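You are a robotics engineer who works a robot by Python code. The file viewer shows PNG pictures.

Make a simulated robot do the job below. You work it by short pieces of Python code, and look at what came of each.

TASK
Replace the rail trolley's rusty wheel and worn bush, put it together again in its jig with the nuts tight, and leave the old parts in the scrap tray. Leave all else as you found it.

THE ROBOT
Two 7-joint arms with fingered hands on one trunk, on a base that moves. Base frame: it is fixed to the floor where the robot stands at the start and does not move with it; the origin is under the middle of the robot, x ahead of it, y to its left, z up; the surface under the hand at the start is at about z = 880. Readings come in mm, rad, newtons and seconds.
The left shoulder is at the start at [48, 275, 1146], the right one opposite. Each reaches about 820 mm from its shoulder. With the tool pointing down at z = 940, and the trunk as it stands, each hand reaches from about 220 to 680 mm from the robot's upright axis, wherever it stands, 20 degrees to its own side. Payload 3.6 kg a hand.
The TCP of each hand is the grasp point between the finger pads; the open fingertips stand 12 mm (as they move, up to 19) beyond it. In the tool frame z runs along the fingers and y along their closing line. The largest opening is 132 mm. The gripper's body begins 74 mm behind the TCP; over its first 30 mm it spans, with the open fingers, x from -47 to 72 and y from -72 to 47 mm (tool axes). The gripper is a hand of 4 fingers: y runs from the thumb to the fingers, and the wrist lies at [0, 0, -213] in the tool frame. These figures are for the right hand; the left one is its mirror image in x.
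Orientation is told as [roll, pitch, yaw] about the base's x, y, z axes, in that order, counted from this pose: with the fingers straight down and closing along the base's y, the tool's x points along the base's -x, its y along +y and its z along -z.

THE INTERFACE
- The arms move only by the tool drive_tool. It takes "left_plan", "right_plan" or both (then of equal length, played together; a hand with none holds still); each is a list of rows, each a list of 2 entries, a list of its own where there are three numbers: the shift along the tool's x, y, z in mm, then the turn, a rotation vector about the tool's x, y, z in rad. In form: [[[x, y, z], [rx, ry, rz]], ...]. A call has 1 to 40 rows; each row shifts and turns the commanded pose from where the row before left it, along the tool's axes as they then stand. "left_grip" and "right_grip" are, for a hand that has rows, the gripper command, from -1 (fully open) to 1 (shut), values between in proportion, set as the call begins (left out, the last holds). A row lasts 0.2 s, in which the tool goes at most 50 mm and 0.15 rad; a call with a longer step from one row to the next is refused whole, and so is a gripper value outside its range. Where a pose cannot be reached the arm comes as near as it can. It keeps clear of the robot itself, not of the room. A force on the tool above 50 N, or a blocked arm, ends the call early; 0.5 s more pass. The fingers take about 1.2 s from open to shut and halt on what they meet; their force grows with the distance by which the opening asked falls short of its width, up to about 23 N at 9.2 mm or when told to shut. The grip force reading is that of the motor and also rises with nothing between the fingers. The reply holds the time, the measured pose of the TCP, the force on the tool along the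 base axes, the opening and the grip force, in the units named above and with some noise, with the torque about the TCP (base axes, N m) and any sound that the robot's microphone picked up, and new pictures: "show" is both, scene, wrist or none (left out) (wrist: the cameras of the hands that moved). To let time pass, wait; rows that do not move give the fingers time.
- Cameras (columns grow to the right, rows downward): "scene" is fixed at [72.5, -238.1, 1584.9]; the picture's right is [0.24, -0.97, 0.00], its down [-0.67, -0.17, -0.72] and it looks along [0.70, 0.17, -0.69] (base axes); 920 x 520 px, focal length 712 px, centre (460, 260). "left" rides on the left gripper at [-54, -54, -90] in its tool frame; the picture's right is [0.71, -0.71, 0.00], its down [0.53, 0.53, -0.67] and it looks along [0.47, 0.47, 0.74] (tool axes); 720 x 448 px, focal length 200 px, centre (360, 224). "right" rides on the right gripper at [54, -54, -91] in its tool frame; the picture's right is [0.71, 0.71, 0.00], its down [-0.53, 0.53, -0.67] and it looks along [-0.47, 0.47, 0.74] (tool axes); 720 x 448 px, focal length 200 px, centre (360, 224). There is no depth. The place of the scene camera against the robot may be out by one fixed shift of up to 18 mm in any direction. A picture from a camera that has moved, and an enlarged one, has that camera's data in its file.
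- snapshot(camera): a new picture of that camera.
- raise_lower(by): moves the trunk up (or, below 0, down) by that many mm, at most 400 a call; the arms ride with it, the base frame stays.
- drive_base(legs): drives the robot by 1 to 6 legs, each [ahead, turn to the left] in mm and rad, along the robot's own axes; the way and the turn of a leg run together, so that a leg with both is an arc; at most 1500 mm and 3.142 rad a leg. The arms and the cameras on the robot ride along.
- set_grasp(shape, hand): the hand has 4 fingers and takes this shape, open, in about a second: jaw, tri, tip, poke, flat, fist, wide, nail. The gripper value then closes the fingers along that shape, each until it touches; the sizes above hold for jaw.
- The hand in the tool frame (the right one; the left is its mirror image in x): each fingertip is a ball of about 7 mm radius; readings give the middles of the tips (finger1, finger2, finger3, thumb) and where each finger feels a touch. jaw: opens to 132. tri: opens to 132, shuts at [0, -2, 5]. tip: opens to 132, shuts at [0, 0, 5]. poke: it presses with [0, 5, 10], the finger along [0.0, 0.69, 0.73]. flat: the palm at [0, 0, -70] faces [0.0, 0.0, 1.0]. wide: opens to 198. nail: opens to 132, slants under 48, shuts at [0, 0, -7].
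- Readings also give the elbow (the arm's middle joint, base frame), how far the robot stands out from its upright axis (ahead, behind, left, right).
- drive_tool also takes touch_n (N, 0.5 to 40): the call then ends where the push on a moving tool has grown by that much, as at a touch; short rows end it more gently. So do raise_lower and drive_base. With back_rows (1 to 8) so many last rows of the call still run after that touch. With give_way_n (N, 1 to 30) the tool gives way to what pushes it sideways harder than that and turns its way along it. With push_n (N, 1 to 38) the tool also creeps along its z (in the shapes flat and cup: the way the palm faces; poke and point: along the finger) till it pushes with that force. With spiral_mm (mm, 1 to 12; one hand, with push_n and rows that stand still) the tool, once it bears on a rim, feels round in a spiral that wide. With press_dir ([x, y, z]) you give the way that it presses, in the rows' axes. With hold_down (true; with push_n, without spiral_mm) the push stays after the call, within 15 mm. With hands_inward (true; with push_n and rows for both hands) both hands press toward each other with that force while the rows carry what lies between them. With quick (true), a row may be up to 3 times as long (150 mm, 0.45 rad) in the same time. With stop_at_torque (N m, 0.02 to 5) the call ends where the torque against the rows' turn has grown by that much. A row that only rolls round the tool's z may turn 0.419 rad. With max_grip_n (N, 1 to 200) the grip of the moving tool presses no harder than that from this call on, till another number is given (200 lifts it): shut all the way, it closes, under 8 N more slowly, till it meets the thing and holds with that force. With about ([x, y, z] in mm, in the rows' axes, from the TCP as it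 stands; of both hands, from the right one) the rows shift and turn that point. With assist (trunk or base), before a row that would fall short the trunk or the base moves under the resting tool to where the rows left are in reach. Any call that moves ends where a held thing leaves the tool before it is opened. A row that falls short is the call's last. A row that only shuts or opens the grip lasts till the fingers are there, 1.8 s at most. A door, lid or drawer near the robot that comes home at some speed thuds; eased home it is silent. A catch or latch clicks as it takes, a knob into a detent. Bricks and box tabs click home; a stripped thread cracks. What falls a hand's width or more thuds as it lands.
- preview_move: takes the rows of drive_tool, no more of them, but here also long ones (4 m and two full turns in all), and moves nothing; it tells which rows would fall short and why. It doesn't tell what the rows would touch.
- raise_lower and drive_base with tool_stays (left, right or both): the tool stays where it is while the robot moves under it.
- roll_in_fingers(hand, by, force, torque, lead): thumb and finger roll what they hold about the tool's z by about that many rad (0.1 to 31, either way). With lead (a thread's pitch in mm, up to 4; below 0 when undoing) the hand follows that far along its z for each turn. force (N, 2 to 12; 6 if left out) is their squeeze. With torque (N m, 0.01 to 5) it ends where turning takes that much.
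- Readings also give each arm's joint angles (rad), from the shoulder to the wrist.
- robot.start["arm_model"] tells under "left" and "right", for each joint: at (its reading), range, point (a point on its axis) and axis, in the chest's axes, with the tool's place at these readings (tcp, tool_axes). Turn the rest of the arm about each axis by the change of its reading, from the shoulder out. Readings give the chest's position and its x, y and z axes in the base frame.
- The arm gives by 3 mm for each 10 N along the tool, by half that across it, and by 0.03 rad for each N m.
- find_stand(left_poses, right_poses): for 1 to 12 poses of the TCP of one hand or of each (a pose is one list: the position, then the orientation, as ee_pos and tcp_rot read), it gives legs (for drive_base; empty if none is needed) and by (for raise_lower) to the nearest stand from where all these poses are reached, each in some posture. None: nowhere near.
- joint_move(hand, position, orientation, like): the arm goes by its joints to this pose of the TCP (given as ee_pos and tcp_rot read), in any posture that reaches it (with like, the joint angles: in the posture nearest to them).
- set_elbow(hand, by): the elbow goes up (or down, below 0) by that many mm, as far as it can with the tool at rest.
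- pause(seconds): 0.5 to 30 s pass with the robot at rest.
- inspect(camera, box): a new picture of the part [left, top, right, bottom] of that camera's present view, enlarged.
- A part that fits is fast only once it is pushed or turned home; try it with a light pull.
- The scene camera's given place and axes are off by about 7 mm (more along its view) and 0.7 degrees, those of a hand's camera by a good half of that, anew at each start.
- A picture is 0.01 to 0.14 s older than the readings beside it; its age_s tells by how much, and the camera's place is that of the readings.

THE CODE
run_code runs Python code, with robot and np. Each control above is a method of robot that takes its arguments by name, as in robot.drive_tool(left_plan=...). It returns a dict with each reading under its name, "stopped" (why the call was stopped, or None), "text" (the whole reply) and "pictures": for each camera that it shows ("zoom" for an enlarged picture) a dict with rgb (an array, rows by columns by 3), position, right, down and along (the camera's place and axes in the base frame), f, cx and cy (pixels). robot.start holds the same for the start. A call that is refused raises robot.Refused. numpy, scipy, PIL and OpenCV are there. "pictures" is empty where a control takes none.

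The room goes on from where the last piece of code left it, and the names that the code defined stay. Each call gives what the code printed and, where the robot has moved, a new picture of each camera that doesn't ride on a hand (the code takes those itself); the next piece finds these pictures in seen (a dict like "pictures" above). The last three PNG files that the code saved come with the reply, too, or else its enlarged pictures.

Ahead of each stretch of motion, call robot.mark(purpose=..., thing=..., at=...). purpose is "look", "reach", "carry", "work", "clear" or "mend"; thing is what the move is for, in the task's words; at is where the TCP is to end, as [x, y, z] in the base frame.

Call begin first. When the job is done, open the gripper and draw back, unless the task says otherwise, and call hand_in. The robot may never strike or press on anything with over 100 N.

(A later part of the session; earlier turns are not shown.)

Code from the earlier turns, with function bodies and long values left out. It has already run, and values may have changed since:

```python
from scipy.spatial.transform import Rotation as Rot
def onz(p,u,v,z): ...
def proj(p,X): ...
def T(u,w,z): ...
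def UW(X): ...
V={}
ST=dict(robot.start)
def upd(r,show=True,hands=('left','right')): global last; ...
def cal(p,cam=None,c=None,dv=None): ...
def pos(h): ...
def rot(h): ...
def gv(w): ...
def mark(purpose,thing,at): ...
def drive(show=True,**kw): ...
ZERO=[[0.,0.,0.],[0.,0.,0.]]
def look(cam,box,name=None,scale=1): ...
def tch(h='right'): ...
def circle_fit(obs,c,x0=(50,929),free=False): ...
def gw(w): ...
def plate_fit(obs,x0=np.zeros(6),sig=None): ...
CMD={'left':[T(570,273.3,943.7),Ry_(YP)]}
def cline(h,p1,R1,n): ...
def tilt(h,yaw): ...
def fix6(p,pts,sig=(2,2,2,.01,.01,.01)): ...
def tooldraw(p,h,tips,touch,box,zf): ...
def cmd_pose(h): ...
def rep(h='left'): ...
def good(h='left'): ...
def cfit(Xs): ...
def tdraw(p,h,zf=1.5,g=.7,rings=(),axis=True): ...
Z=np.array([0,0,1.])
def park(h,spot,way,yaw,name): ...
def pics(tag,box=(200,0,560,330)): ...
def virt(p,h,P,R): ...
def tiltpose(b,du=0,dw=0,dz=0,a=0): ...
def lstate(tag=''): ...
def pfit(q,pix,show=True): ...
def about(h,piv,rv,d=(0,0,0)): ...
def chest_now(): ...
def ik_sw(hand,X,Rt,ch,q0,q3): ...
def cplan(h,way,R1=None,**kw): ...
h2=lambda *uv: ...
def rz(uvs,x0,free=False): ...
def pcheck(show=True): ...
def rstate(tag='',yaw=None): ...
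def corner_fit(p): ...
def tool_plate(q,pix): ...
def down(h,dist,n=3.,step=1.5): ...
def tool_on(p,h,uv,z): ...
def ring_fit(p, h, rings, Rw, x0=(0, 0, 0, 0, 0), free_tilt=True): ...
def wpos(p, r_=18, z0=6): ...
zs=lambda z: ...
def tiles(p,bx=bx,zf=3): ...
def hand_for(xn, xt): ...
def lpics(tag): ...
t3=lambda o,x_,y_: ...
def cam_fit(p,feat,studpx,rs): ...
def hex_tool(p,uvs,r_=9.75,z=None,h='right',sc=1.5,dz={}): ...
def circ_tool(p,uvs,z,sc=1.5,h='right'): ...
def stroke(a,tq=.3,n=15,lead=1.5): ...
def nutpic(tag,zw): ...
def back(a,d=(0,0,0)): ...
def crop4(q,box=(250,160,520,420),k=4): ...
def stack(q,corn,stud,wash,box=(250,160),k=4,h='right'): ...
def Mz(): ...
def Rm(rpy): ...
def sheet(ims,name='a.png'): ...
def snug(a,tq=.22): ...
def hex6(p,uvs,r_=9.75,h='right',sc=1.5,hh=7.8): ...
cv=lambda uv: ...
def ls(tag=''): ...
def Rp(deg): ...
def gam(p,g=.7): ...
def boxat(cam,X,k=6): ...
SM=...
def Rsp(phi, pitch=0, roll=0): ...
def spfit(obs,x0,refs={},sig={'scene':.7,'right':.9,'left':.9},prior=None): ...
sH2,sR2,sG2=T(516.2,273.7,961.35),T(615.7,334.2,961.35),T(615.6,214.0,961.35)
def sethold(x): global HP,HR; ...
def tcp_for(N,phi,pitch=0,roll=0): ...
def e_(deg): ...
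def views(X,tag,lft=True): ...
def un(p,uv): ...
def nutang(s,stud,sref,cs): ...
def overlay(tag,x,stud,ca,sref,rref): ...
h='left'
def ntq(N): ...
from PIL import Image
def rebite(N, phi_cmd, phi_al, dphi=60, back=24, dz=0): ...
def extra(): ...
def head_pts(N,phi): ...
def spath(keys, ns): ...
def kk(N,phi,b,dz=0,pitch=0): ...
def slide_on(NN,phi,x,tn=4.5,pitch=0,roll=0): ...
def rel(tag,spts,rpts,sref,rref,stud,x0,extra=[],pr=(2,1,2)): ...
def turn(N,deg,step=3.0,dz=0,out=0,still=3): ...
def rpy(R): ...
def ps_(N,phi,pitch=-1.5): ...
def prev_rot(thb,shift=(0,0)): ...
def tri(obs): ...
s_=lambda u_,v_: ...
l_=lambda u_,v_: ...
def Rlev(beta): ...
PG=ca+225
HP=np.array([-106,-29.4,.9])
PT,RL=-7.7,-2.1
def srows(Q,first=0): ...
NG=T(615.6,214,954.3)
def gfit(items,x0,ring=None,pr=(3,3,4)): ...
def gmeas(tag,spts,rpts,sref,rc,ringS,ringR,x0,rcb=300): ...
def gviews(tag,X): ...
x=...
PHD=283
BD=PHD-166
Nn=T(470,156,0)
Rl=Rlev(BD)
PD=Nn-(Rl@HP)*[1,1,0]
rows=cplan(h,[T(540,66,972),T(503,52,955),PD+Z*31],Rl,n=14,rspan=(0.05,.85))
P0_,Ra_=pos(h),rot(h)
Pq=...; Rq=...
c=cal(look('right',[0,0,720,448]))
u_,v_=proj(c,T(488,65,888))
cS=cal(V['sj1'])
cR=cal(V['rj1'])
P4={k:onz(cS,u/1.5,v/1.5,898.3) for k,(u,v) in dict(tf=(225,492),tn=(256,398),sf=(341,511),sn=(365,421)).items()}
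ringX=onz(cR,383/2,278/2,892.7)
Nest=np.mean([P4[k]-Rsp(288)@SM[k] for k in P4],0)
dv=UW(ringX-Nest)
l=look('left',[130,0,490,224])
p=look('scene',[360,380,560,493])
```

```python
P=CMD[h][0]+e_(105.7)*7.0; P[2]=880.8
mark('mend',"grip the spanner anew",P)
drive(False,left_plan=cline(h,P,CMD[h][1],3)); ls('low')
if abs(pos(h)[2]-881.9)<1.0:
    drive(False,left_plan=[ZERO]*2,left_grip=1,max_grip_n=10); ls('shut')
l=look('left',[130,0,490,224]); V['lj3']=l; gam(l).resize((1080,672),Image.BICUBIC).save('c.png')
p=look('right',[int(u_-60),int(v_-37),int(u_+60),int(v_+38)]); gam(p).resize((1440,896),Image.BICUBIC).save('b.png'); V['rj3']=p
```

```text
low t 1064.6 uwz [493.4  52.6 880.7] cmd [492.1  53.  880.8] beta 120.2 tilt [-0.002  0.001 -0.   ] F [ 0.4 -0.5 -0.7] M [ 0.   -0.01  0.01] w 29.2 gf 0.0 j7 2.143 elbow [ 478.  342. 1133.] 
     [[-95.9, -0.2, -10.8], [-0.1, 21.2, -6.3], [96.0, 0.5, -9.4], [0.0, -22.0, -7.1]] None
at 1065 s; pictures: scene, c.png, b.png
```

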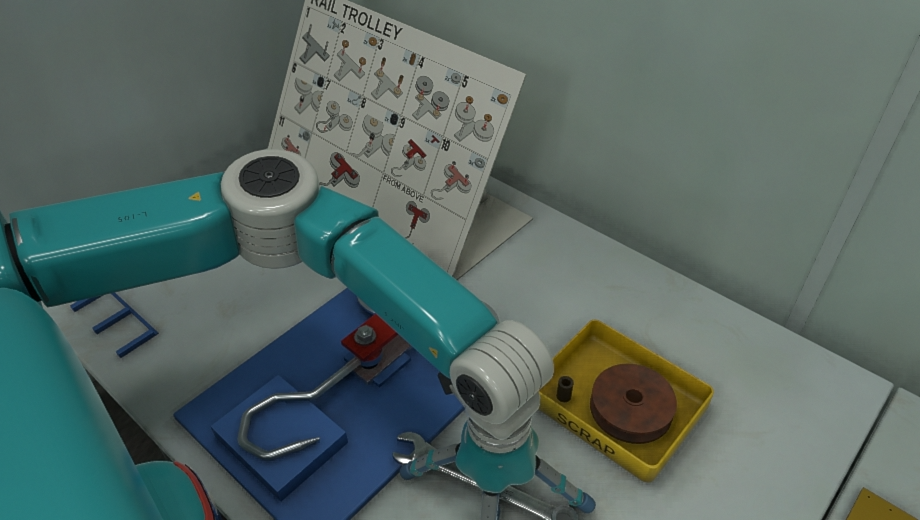

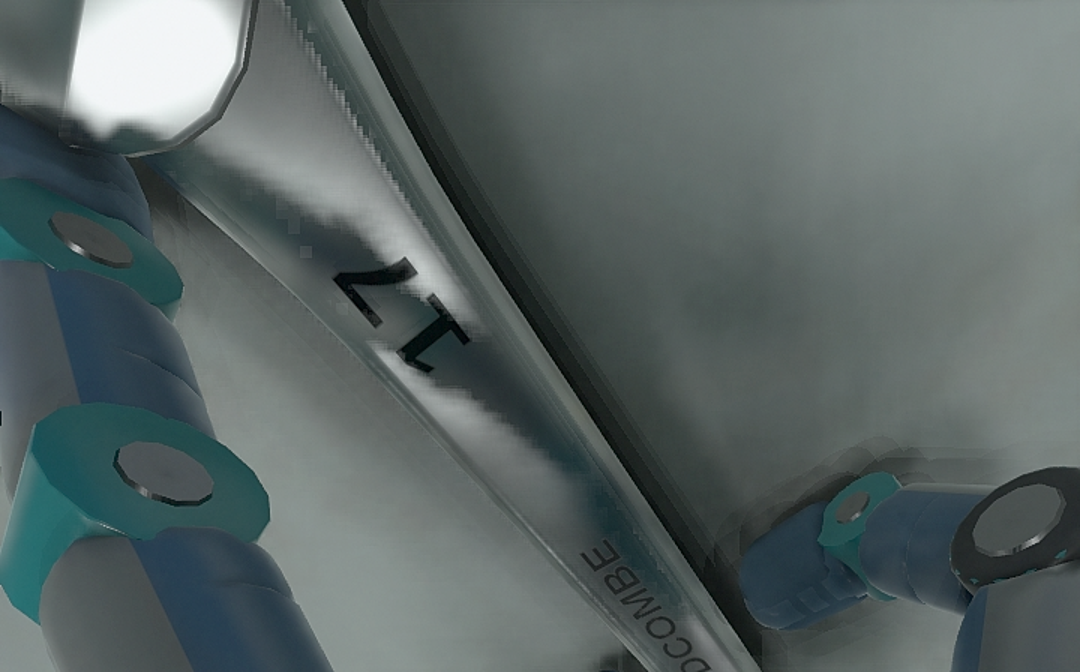

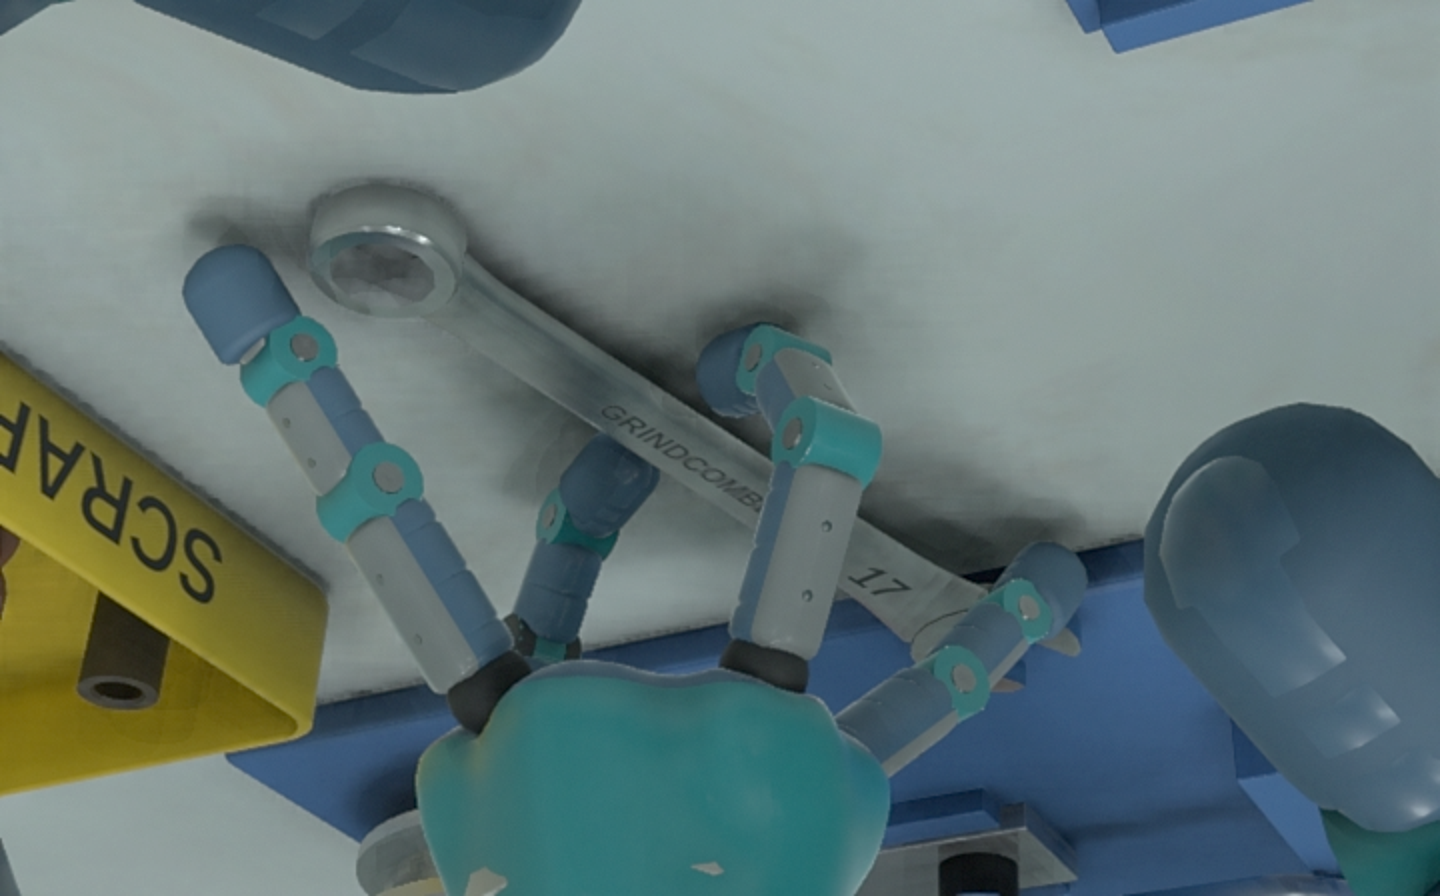

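```python
drive(False,left_plan=cline(h,CMD[h][0]+Z*1.2,CMD[h][1],1)); ls('low')
drive(False,left_plan=[ZERO]*2,left_grip=1,max_grip_n=10); ls('shut')
l=look('left',[130,0,490,224]); V['lj3']=l; gam(l).resize((1080,672),Image.BICUBIC).save('c.png')
p=look('right',[int(u_-60),int(v_-37),int(u_+60),int(v_+38)]); gam(p).resize((1440,896),Image.BICUBIC).save('b.png'); V['rj3']=p
```

```text
low t 1065.0 uwz [492.5  54.9 881.9] cmd [492.1  53.  882. ] beta 120.2 tilt [-0.002  0.001 -0.   ] F [-0.5  0.3 -0.4] M [-0.02  0.01  0.  ] w 29.2 gf 0.0 j7 2.143 elbow [ 477.  341. 1133.] 
     [[-95.9, -0.2, -10.8], [-0.1, 21.2, -6.3], [96.0, 0.5, -9.4], [0.0, -22.0, -7.1]] None
shut t 1066.7 uwz [492.4  54.7 882.3] cmd [492.1  53.  882. ] beta 120.2 tilt [-0.004  0.002 -0.   ] F [ 0.1 -0.1  0.3] M [-0.   -0.01  0.01] w 14.7 gf 9.8 j7 2.143 elbow [ 477.  341. 1133.] 
     [[-87.9, 0.7, -2.6], [0.1, 13.1, -6.5], [89.9, -0.1, -3.6], [0.8, -15.0, -6.9]] [[-87.8, 0.5, 1.6], [0.8, 8.9, -7.5], [86.9, 2.4, -0.6], [-1.1, -10.2, -7.1]]
at 1067 s; pictures: scene, c.png, b.png
```

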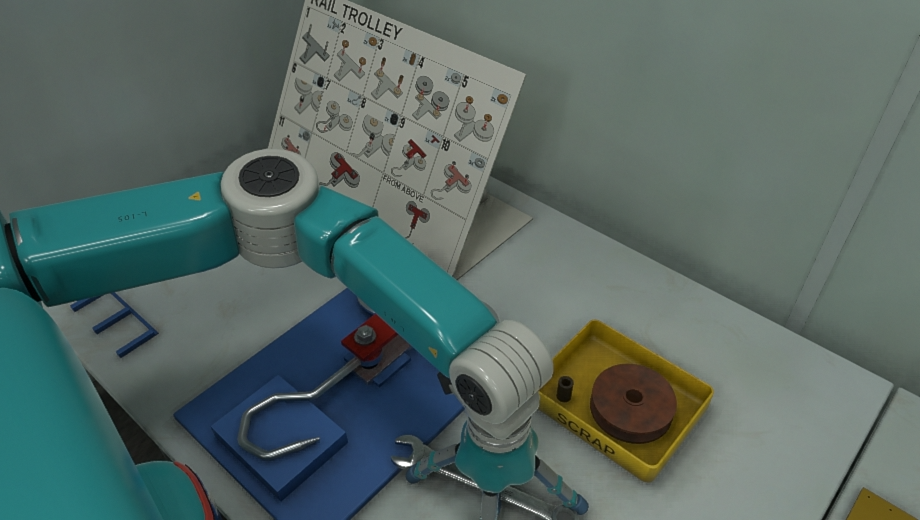

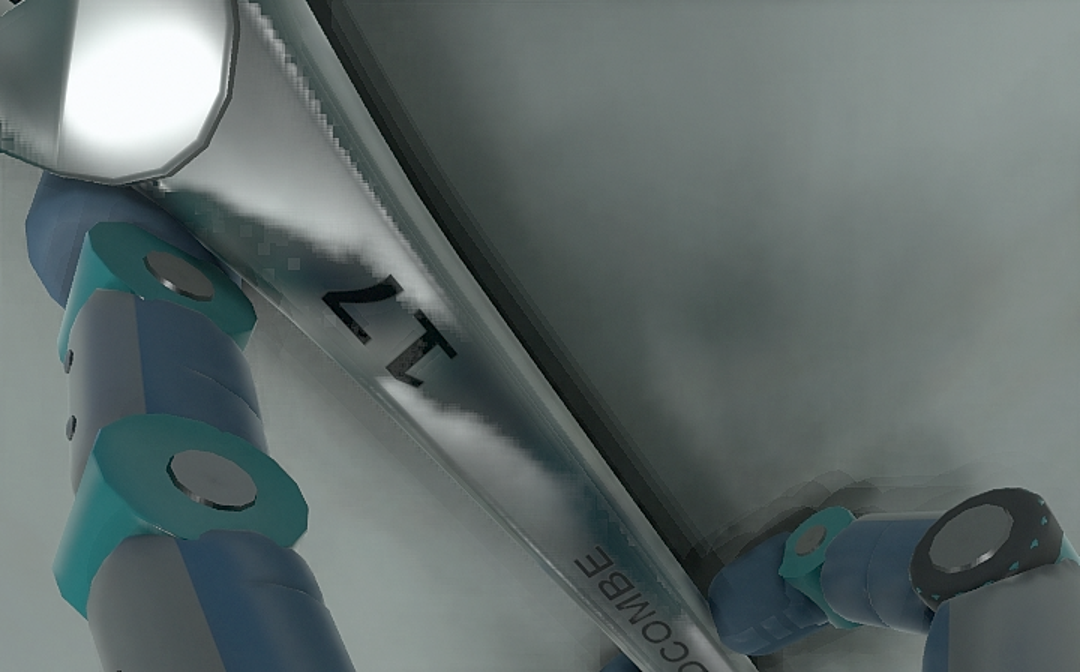

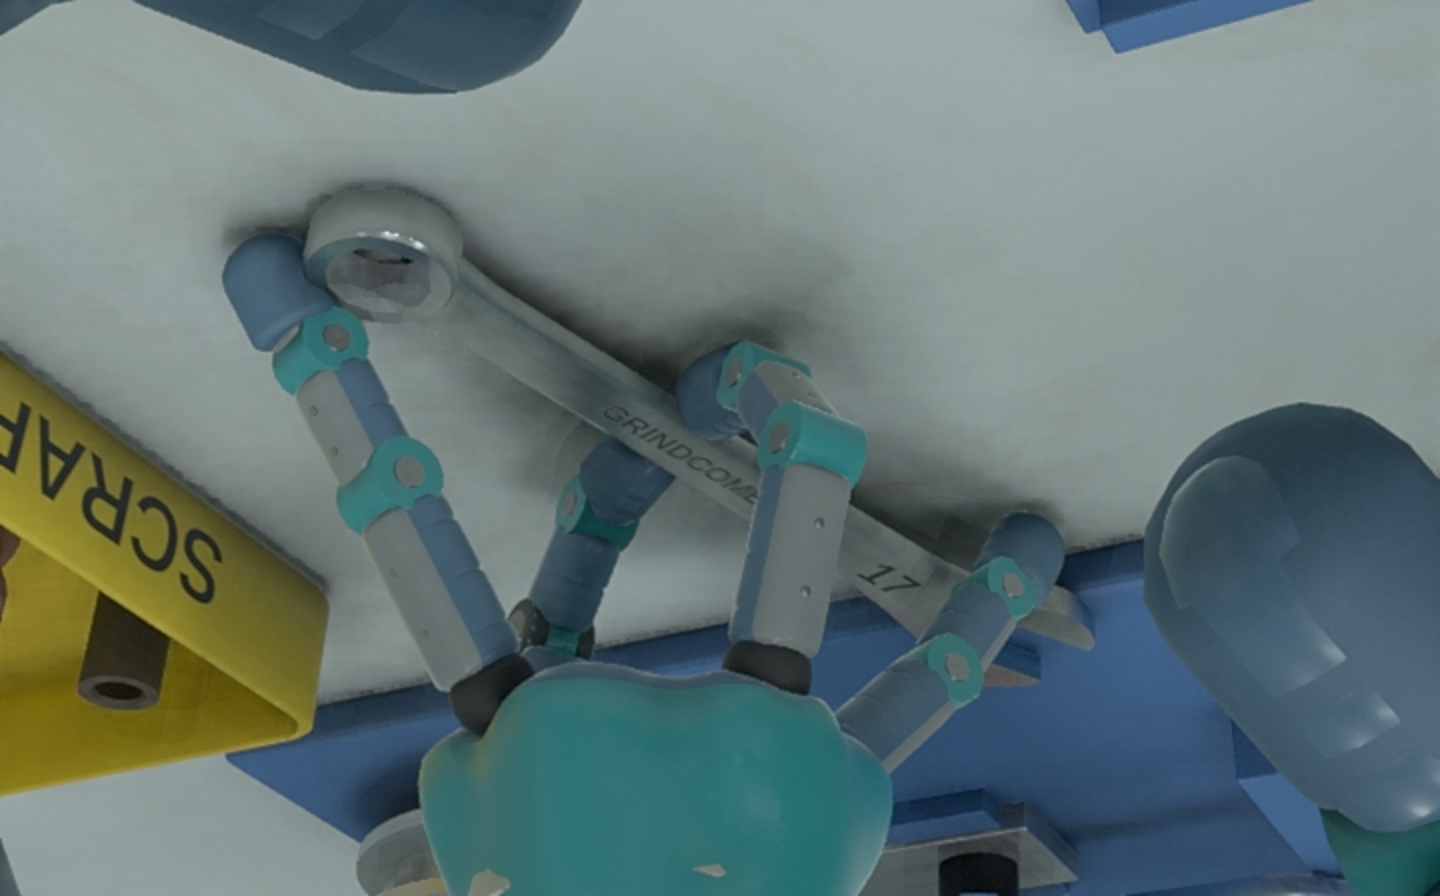

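```python
P=CMD[h][0]+Z*29; mark('mend',"lift the spanner",P)
drive(False,left_plan=cline(h,P,CMD[h][1],5)); ls('lift'); print(extra())
drive(False,left_plan=[ZERO]*2,left_grip=1,max_grip_n=20); ls('firm')
l=look('left',[130,0,490,224]); V['lj4']=l; gam(l).resize((1080,672),Image.BICUBIC).save('c.png')
p=look('right',[int(u_-60),int(v_-37),int(u_+60),int(v_+38)]); gam(p).resize((1440,896),Image.BICUBIC).save('b.png'); V['rj4']=p
p=look('scene',[370,385,610,520]); V['sj4']=p; gam(p).resize((1380,780),Image.BICUBIC).save('a.png')
```

```text
lift t 1068.1 uwz [492.9  52.9 910.9] cmd [492.1  53.  911. ] beta 120.2 tilt [-0.004  0.002 -0.   ] F [ 0.5  0.2 -0.4] M [-0.05 -0.04  0.02] w 14.0 gf 10.1 j7 2.145 elbow [ 479.  343. 1149.] 
     [[-76.3, 0.2, 4.0], [0.1, 13.1, -6.5], [85.9, 0.1, -1.2], [0.8, -15.0, -6.9]] [None, [1.2, 9.3, -7.2], [73.7, 4.5, -12.1], [-0.7, -9.7, -7.5]]
['stops so far: 1, the hardest at 72 N']
firm t 1068.7 uwz [493.   52.8 910.6] cmd [492.1  53.  911. ] beta 120.2 tilt [-0.004  0.002 -0.   ] F [-0.2 -0.  -1.8] M [-0.01 -0.    0.01] w 13.4 gf 19.8 j7 2.145 elbow [ 477.  341. 1149.] 
     [[-76.7, -0.1, 4.8], [0.4, 12.3, -8.4], [85.9, 0.1, -1.2], [-0.2, -13.1, -7.2]] [None, [2.0, 9.1, -8.1], [74.0, 4.8, -11.7], [-0.8, -9.6, -7.4]]
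at 1069 s; pictures: scene, c.png, b.png, a.png
```

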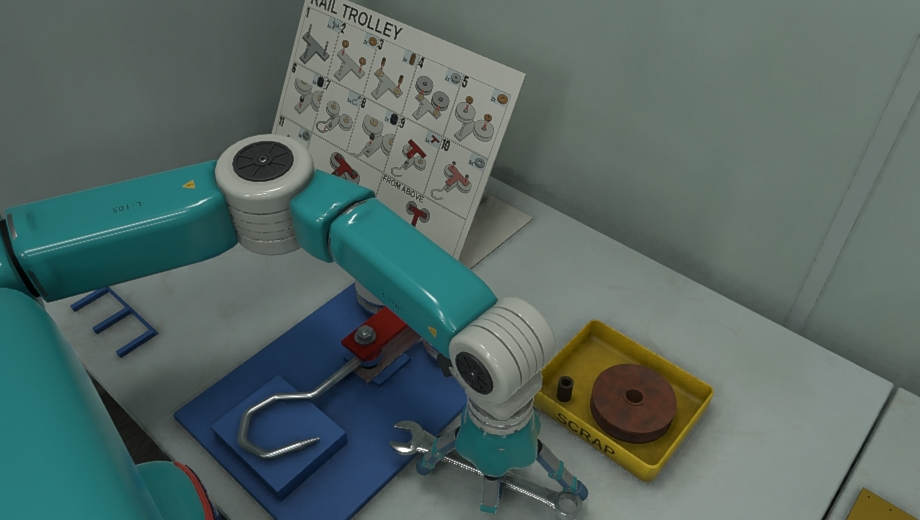

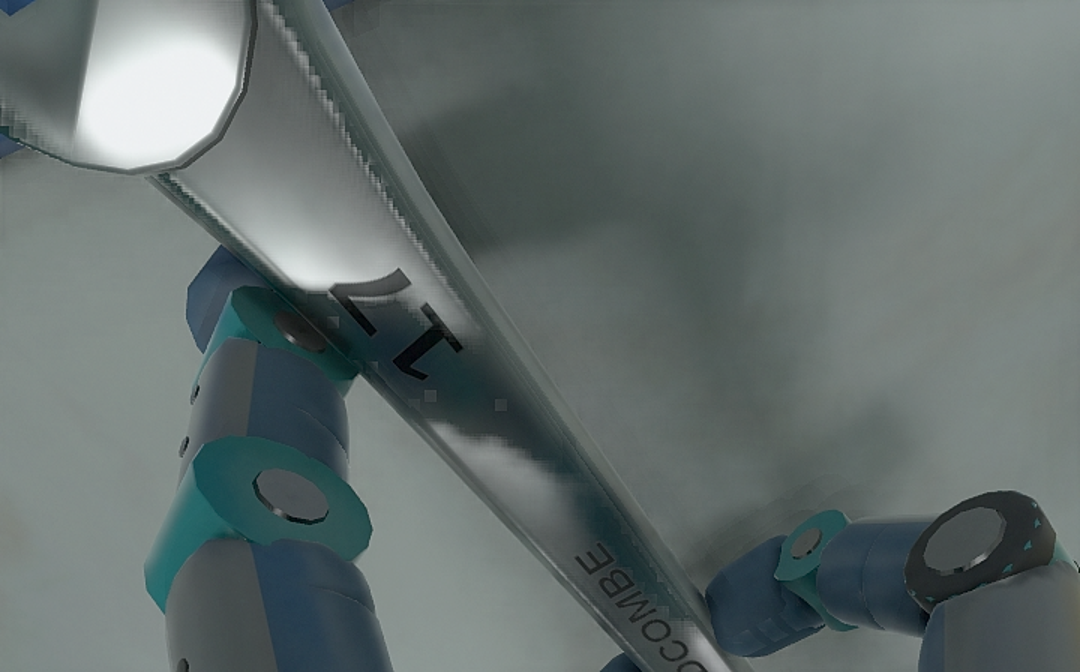

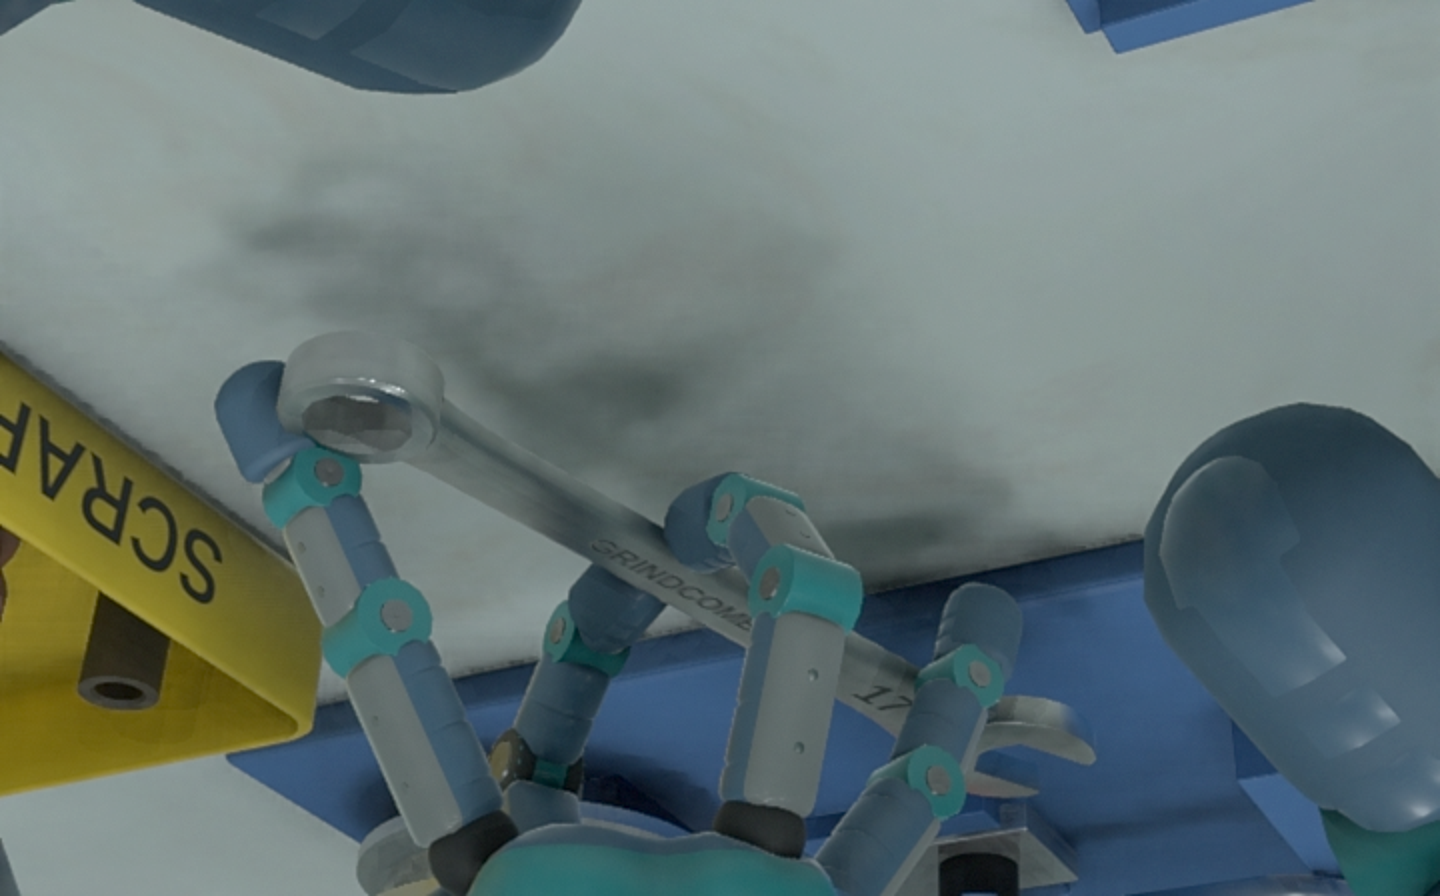

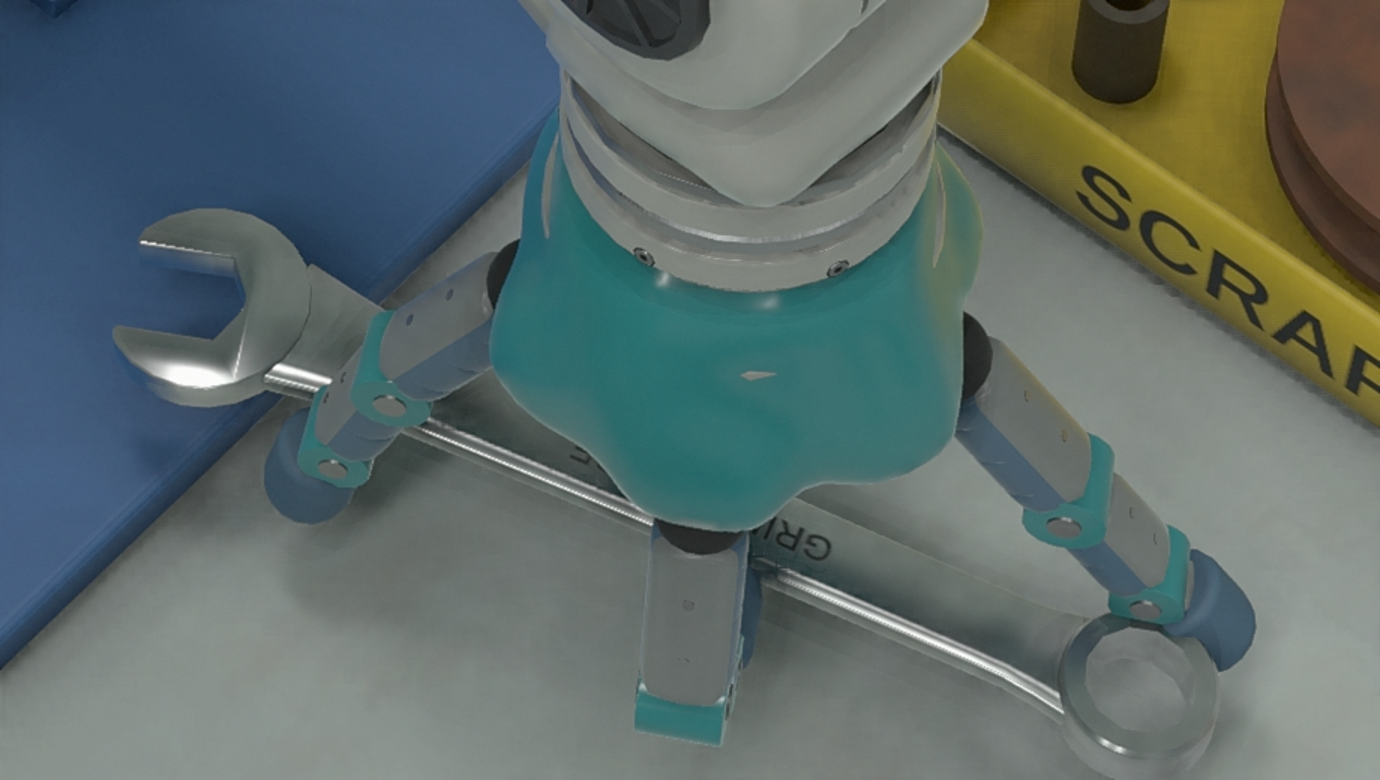

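```python
cS=cal(V['sj4']); cR=cal(V['rj4']); z2=np.zeros(2)
ring,e=tri([(cS,np.array((1138,672))/1.5),(cR,np.array((358,423))/2)]); print(np.round(UW(ring),1),e)
x=gfit([(cS,z2,{k:np.array(v)/1.5 for k,v in dict(tf=(116,330),tn=(141,241),sf=(213,341),sn=(236,258)).items()},.3),(cR,z2,{k:np.array(v)/2 for k,v in dict(tf=(1092,763),tn=(1037,795)).items()},.8)],[461,156,919,286.5,0,0],ring)
Pa,Ra=pos(h),rot(h); print('in hand',np.round(Ra.T@(T(*x[:3])-Pa),1),'ring',np.round(Ra.T@(ring-Pa),1))
HR=Ra.T@Rsp(*x[3:6]); HP=Ra.T@(T(*x[:3])-Pa)
def pd(X):
    u,w=UW(X)[:2]
    def box(u0,u1,w0,w1): return np.hypot(max(u0-u,0,u-u1),max(w0-w,0,w-w1))
    return min(box(595.3,635.3,191.7,355),box(493.6,595,253.5,293.5))
ft=np.array(ST['left_fingertips'],float)
for ph,b in ((PG,28),(PG,12),(PG,0),(235,0),(210,0),(185,0),(176,0),(170,0),(165,0)):
    P,R=tcp_for(NG-e_(ph-165)*b,ph,PT,RL); f1=P+R@ft[0]; f2=P+R@ft[1]; dip=P+R@np.array([0,30,-8.])
    print(round(ph),b,'tcp',np.round(UW(P)),'f1',np.round(UW(f1),1),'to plate %.1f'%pd(f1),'index',np.round(UW(f2)),'dip',np.round(UW(dip)),'to stud %.0f'%np.linalg.norm((dip-sH2)[:2]))
```

```text
[516.2 -19.2 921.3] [array([-0.,  0.]), array([-0.,  0.])]
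N [459.32 154.33 923.94] ang [287.9   2.7  -4.2] sd [0.32 0.39 0.68 0.3  0.36 1.66] res [ 1.1 -1.6 -1.8  1.4  1.6  0.5 -0.9 -0.5 -1.3 -0.2  1.  -0.2 -0.9  0.2  0.   0.5  0.9 -1. ]
in hand [-104.6  -21.9  -13.6] ring [ 73.9  16.2 -10.4]
245 28 tcp [565.  89. 961.] f1 [581.4 161.9 942.7] to plate 32.9 index [554.  93. 970.] dip [537.  97. 971.] to stud 178
245 12 tcp [568. 105. 961.] f1 [584.2 177.6 942.7] to plate 17.9 index [557. 108. 970.] dip [540. 113. 971.] to stud 163
245 0 tcp [570. 116. 961.] f1 [586.3 189.4 942.7] to plate 9.3 index [559. 120. 970.] dip [542. 124. 971.] to stud 151
235 0 tcp [554. 126. 961.] f1 [582.6 194.8 942.7] to plate 12.7 index [544. 131. 970.] dip [528. 138. 971.] to stud 136
210 0 tcp [523. 160. 961.] f1 [577.5 210.6 942.7] to plate 17.8 index [516. 169. 970.] dip [504. 182. 971.] to stud 92
185 0 tcp [508. 204. 961.] f1 [579.6 227.  942.7] to plate 15.7 index [506. 216. 970.] dip [501. 233. 971.] to stud 44
176 0 tcp [508. 221. 961.] f1 [582.1 232.4 942.7] to plate 13.2 index [508. 233. 970.] dip [506. 250. 971.] to stud 26
170 0 tcp [510. 232. 961.] f1 [584.2 235.8 942.7] to plate 11.1 index [510. 244. 970.] dip [510. 261. 971.] to stud 14
165 0 tcp [512. 241. 961.] f1 [586.2 238.5 942.7] to plate 9.1 index [513. 253. 970.] dip [515. 271. 971.] to stud 4
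at 1069 s; pictures: none, as the robot has not moved
```

```python
PT0,RL0=-5,-1.3; NG=T(615.6,214,953.8)
n0=UW(CMD[h][0]+CMD[h][1]@HP)
Q=spath([[*n0,*x[3:6]],[490,152,945,280,.5,-3.5],[555,160,961,262,-3,-2.2],[600,174,961,248,-4.7,-1.5],[*UW(NG-e_(PG-165)*28+Z*3),PG,PT0,RL0]],[3,4,4,3])
rows,Ps,Rs=srows(Q)
print(robot.preview_move(left_plan=rows)['text'].split('\n')[0],[np.round(UW(P+R@ft[2]))[:2] for P,R in zip(Ps,Rs)][::3])
mark('carry',"spanner to the nut of the other wheel",Ps[-1])
drive(False,left_plan=rows+[ZERO]*2); CMD[h]=[Ps[-1],Rs[-1]]; ls('pre'); print(extra())
c=cal(look('right',[0,0,720,448])); u_,v_=proj(c,T(560,80,968))
gviews('g4',NG-e_(PG-165)*12)
```

```text
every row is in reach [array([537., -26.]), array([544., -35.]), array([547., -32.]), array([546., -16.]), array([546.,   1.])]
pre t 1072.1 uwz [567.   89.3 959.1] cmd [565.2  88.7 957.9] beta 77.2 tilt [-0.1    0.109 -0.005] F [-0.2 -0.1 -1.1] M [-0.02  0.01  0.  ] w 13.3 gf 20.0 j7 1.103 elbow [ 493.  382. 1156.] 
     [[-75.3, -0.3, 4.2], [0.4, 12.3, -8.4], [85.9, 0.1, -1.2], [-0.2, -13.1, -7.2]] [None, [1.4, 9.4, -8.2], [73.8, 5.1, -12.4], [-1.2, -9.4, -7.7]]
['stops so far: 1, the hardest at 72 N']
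at 1072 s; pictures: scene, a.png, b.png, c.png
```

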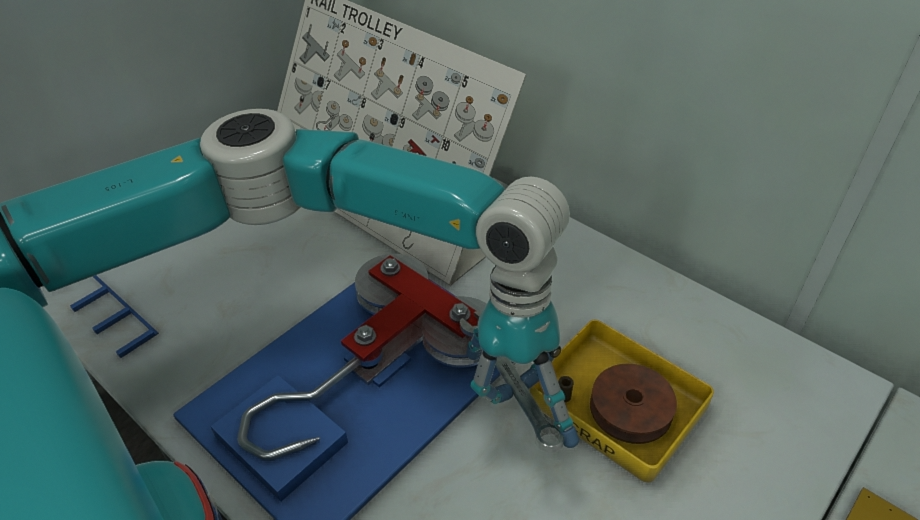

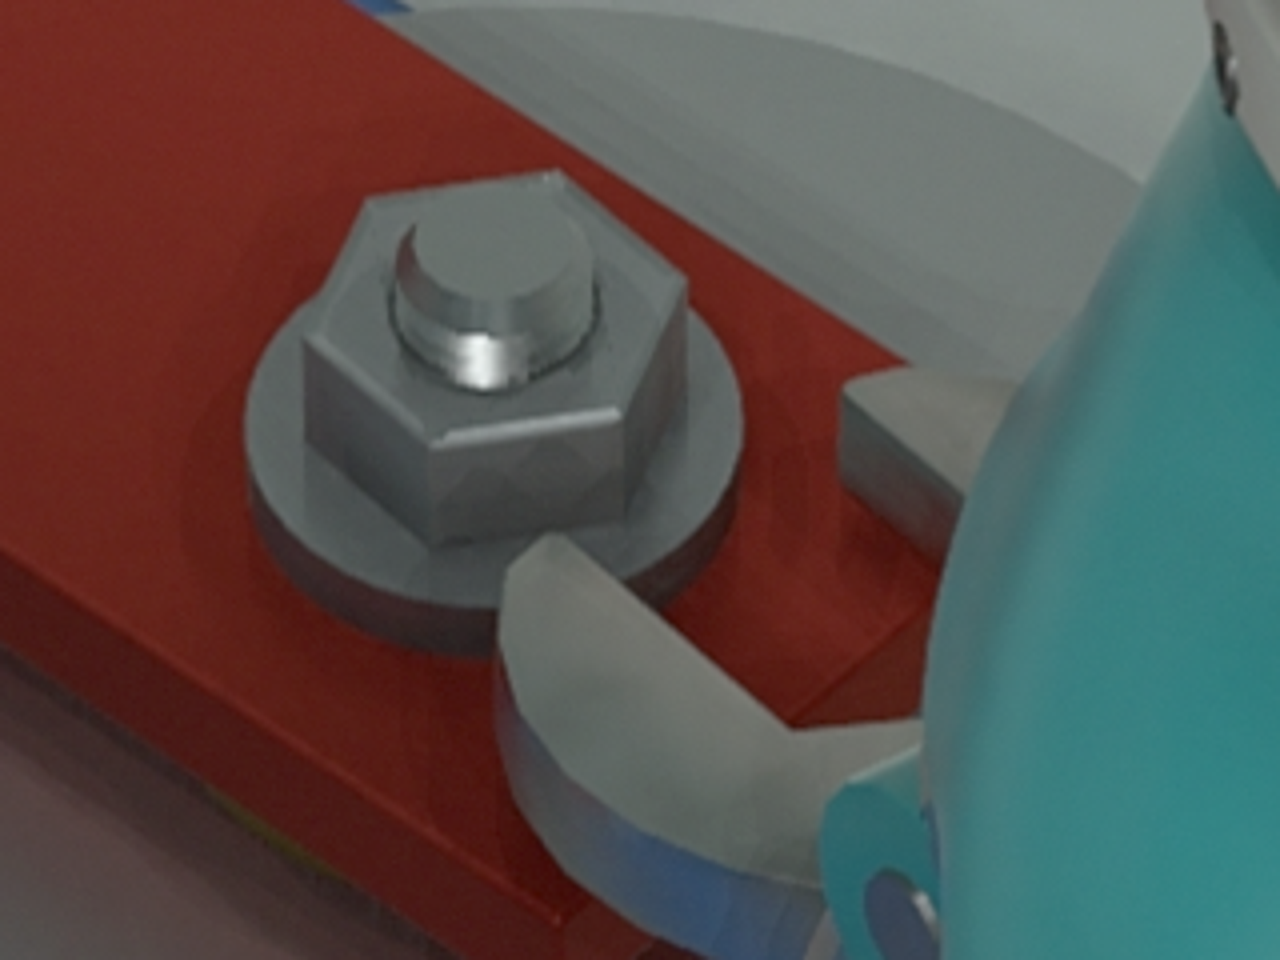

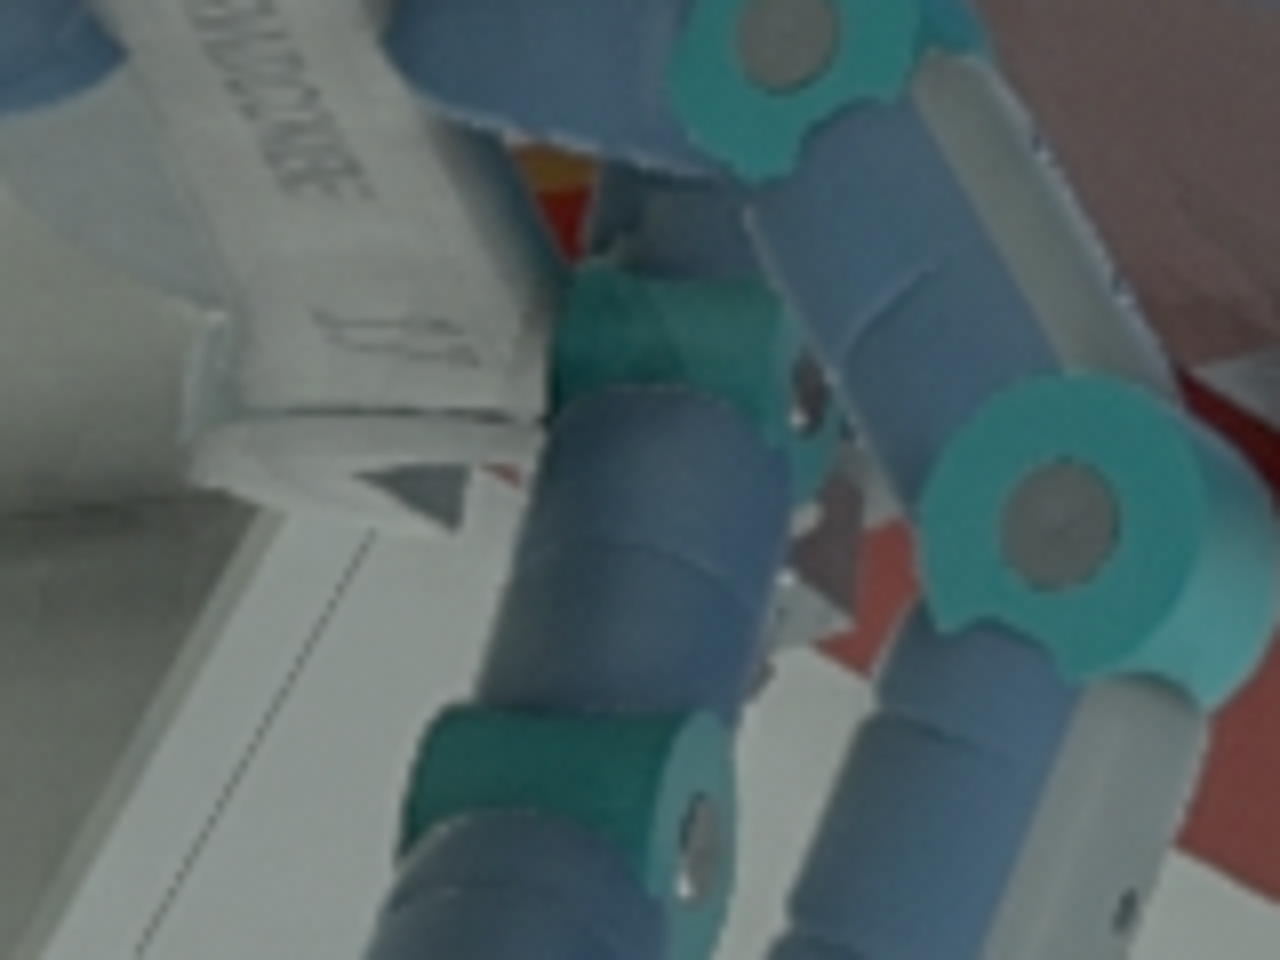

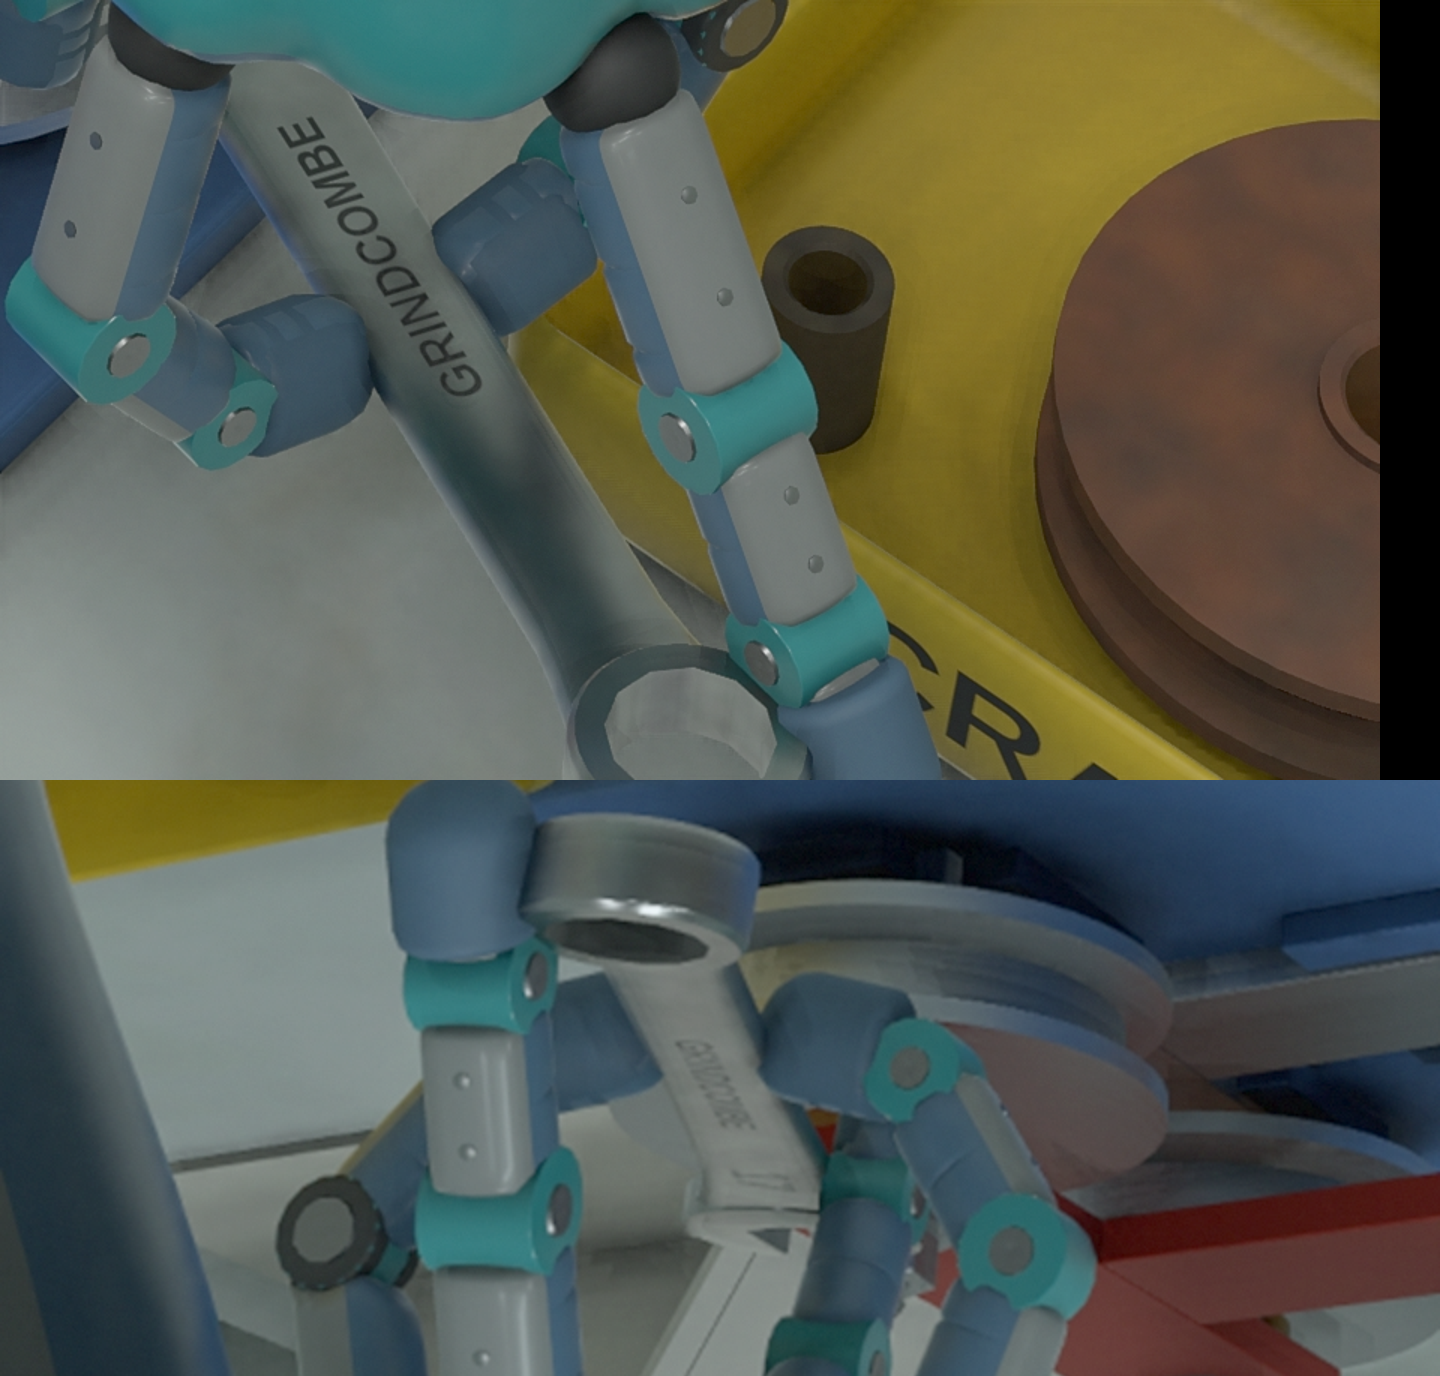

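```python
for tag,sr,cs in (('g1',(496,249),[(375,208),(566,182),(689,298),(618,428),(426,455),(304,343)]),('g3',(495,248),[(371,207),(562,180),(686,291),(622,425),(430,452),(303,344)]),('g4',(495,243),[(369,203),(557,172),(686,279),(621,418),(431,447),(305,340)])):
    ca4=nutang(V['s'+tag],sG2,sr,cs); print(tag,ca4)
ca=ca4; PG=ca+225
x=gmeas('g4',dict(tf=(567,536),sf=(792,730),tn=(845,390),tnb=(842,482)),dict(sn=(355,473),tn=(460,532)),(495,243),(855,627),(690,735),(629,938-780+200),[*UW(NG-e_(PG-165)*28),PG,-5,4],rcb=120)
o=Image.new('RGB',(1440,480))
for i,tag in enumerate(('g0','g2','g4')):
    s=V['s'+tag]; c=cal(s); uu,vv=proj(c,sG2-Z*5); o.paste(gam(s).crop((int(uu-60),int(vv-60),int(uu+60),int(vv+60))).resize((480,480),Image.BICUBIC),(480*i,0))
o.save('a.png')
```

```text
centre [-0.07 -0.  ] corners [20.6 21.  19.3 20.9 20.8 21. ] r [9.7 9.8 9.7 9.6 9.8 9.8]
g1 20.6183158948913
centre [0.02 0.05] corners [21.8 21.8 21.2 22.1 22.1 22.3] r [9.8 9.8 9.6 9.6 9.6 9.8]
g3 21.88737808534697
centre [0.08 0.16] corners [22.7 23.2 23.3 22.1 22.8 23.6] r [ 9.8 10.   9.7  9.5  9.6  9.7]
g4 22.942420732768824
ring [534.   21.7 978. ] [array([-0.1,  0.1]), array([-0.1,  0. ])] tool [75.  18.1 -8.3]
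N [612.83 186.67 953.19] ang [244.2  -5.9   2.1] sd [0.3  0.26 0.37 0.26 0.3  0.87] res [-0.8 -0.7  0.7  0.9 -0.8 -0.6  0.1  1.5 -1.7  0.2 -0.6  1.   1.4  1.4 -0.2 -1.2 -0.3 -0.5]
along -27.46 side -0.61 z 953.19 [('tfb', np.float64(949.2)), ('tnb', np.float64(948.1))] in hand [-105.1  -22.5   -8.8]
at 1072 s; pictures: a.png
```

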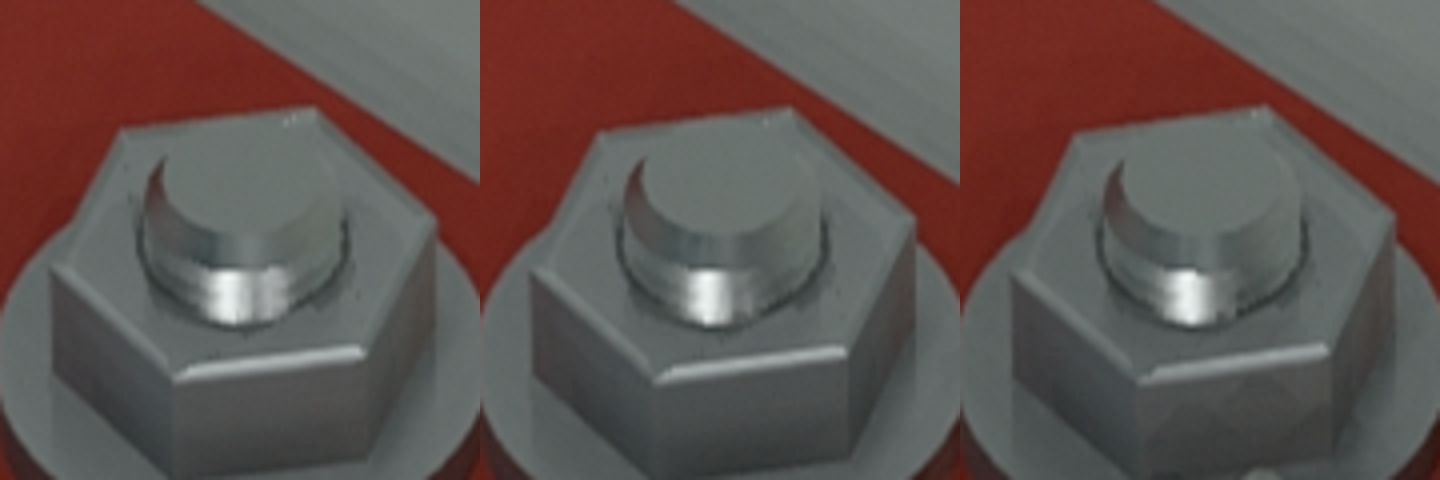

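```python
def crop1(X,tag,name):
    p=boxat('scene',X); V[tag]=p
    u1,v1=proj(cal(p),X); half=100; k=6; b=(int(u1-half),int(v1-half*.75),int(u1-half)+2*half,int(v1-half*.75)+int(1.5*half)); p['box']=b; p['k']=k
    gam(p).crop(b).resize((2*half*k,int(1.5*half)*k),Image.BICUBIC).save(name)
crop1(sR2-Z*6,'nR','a.png'); crop1(sH2-Z*6,'nH','b.png')
```

```text
at 1072 s; pictures: a.png, b.png
```

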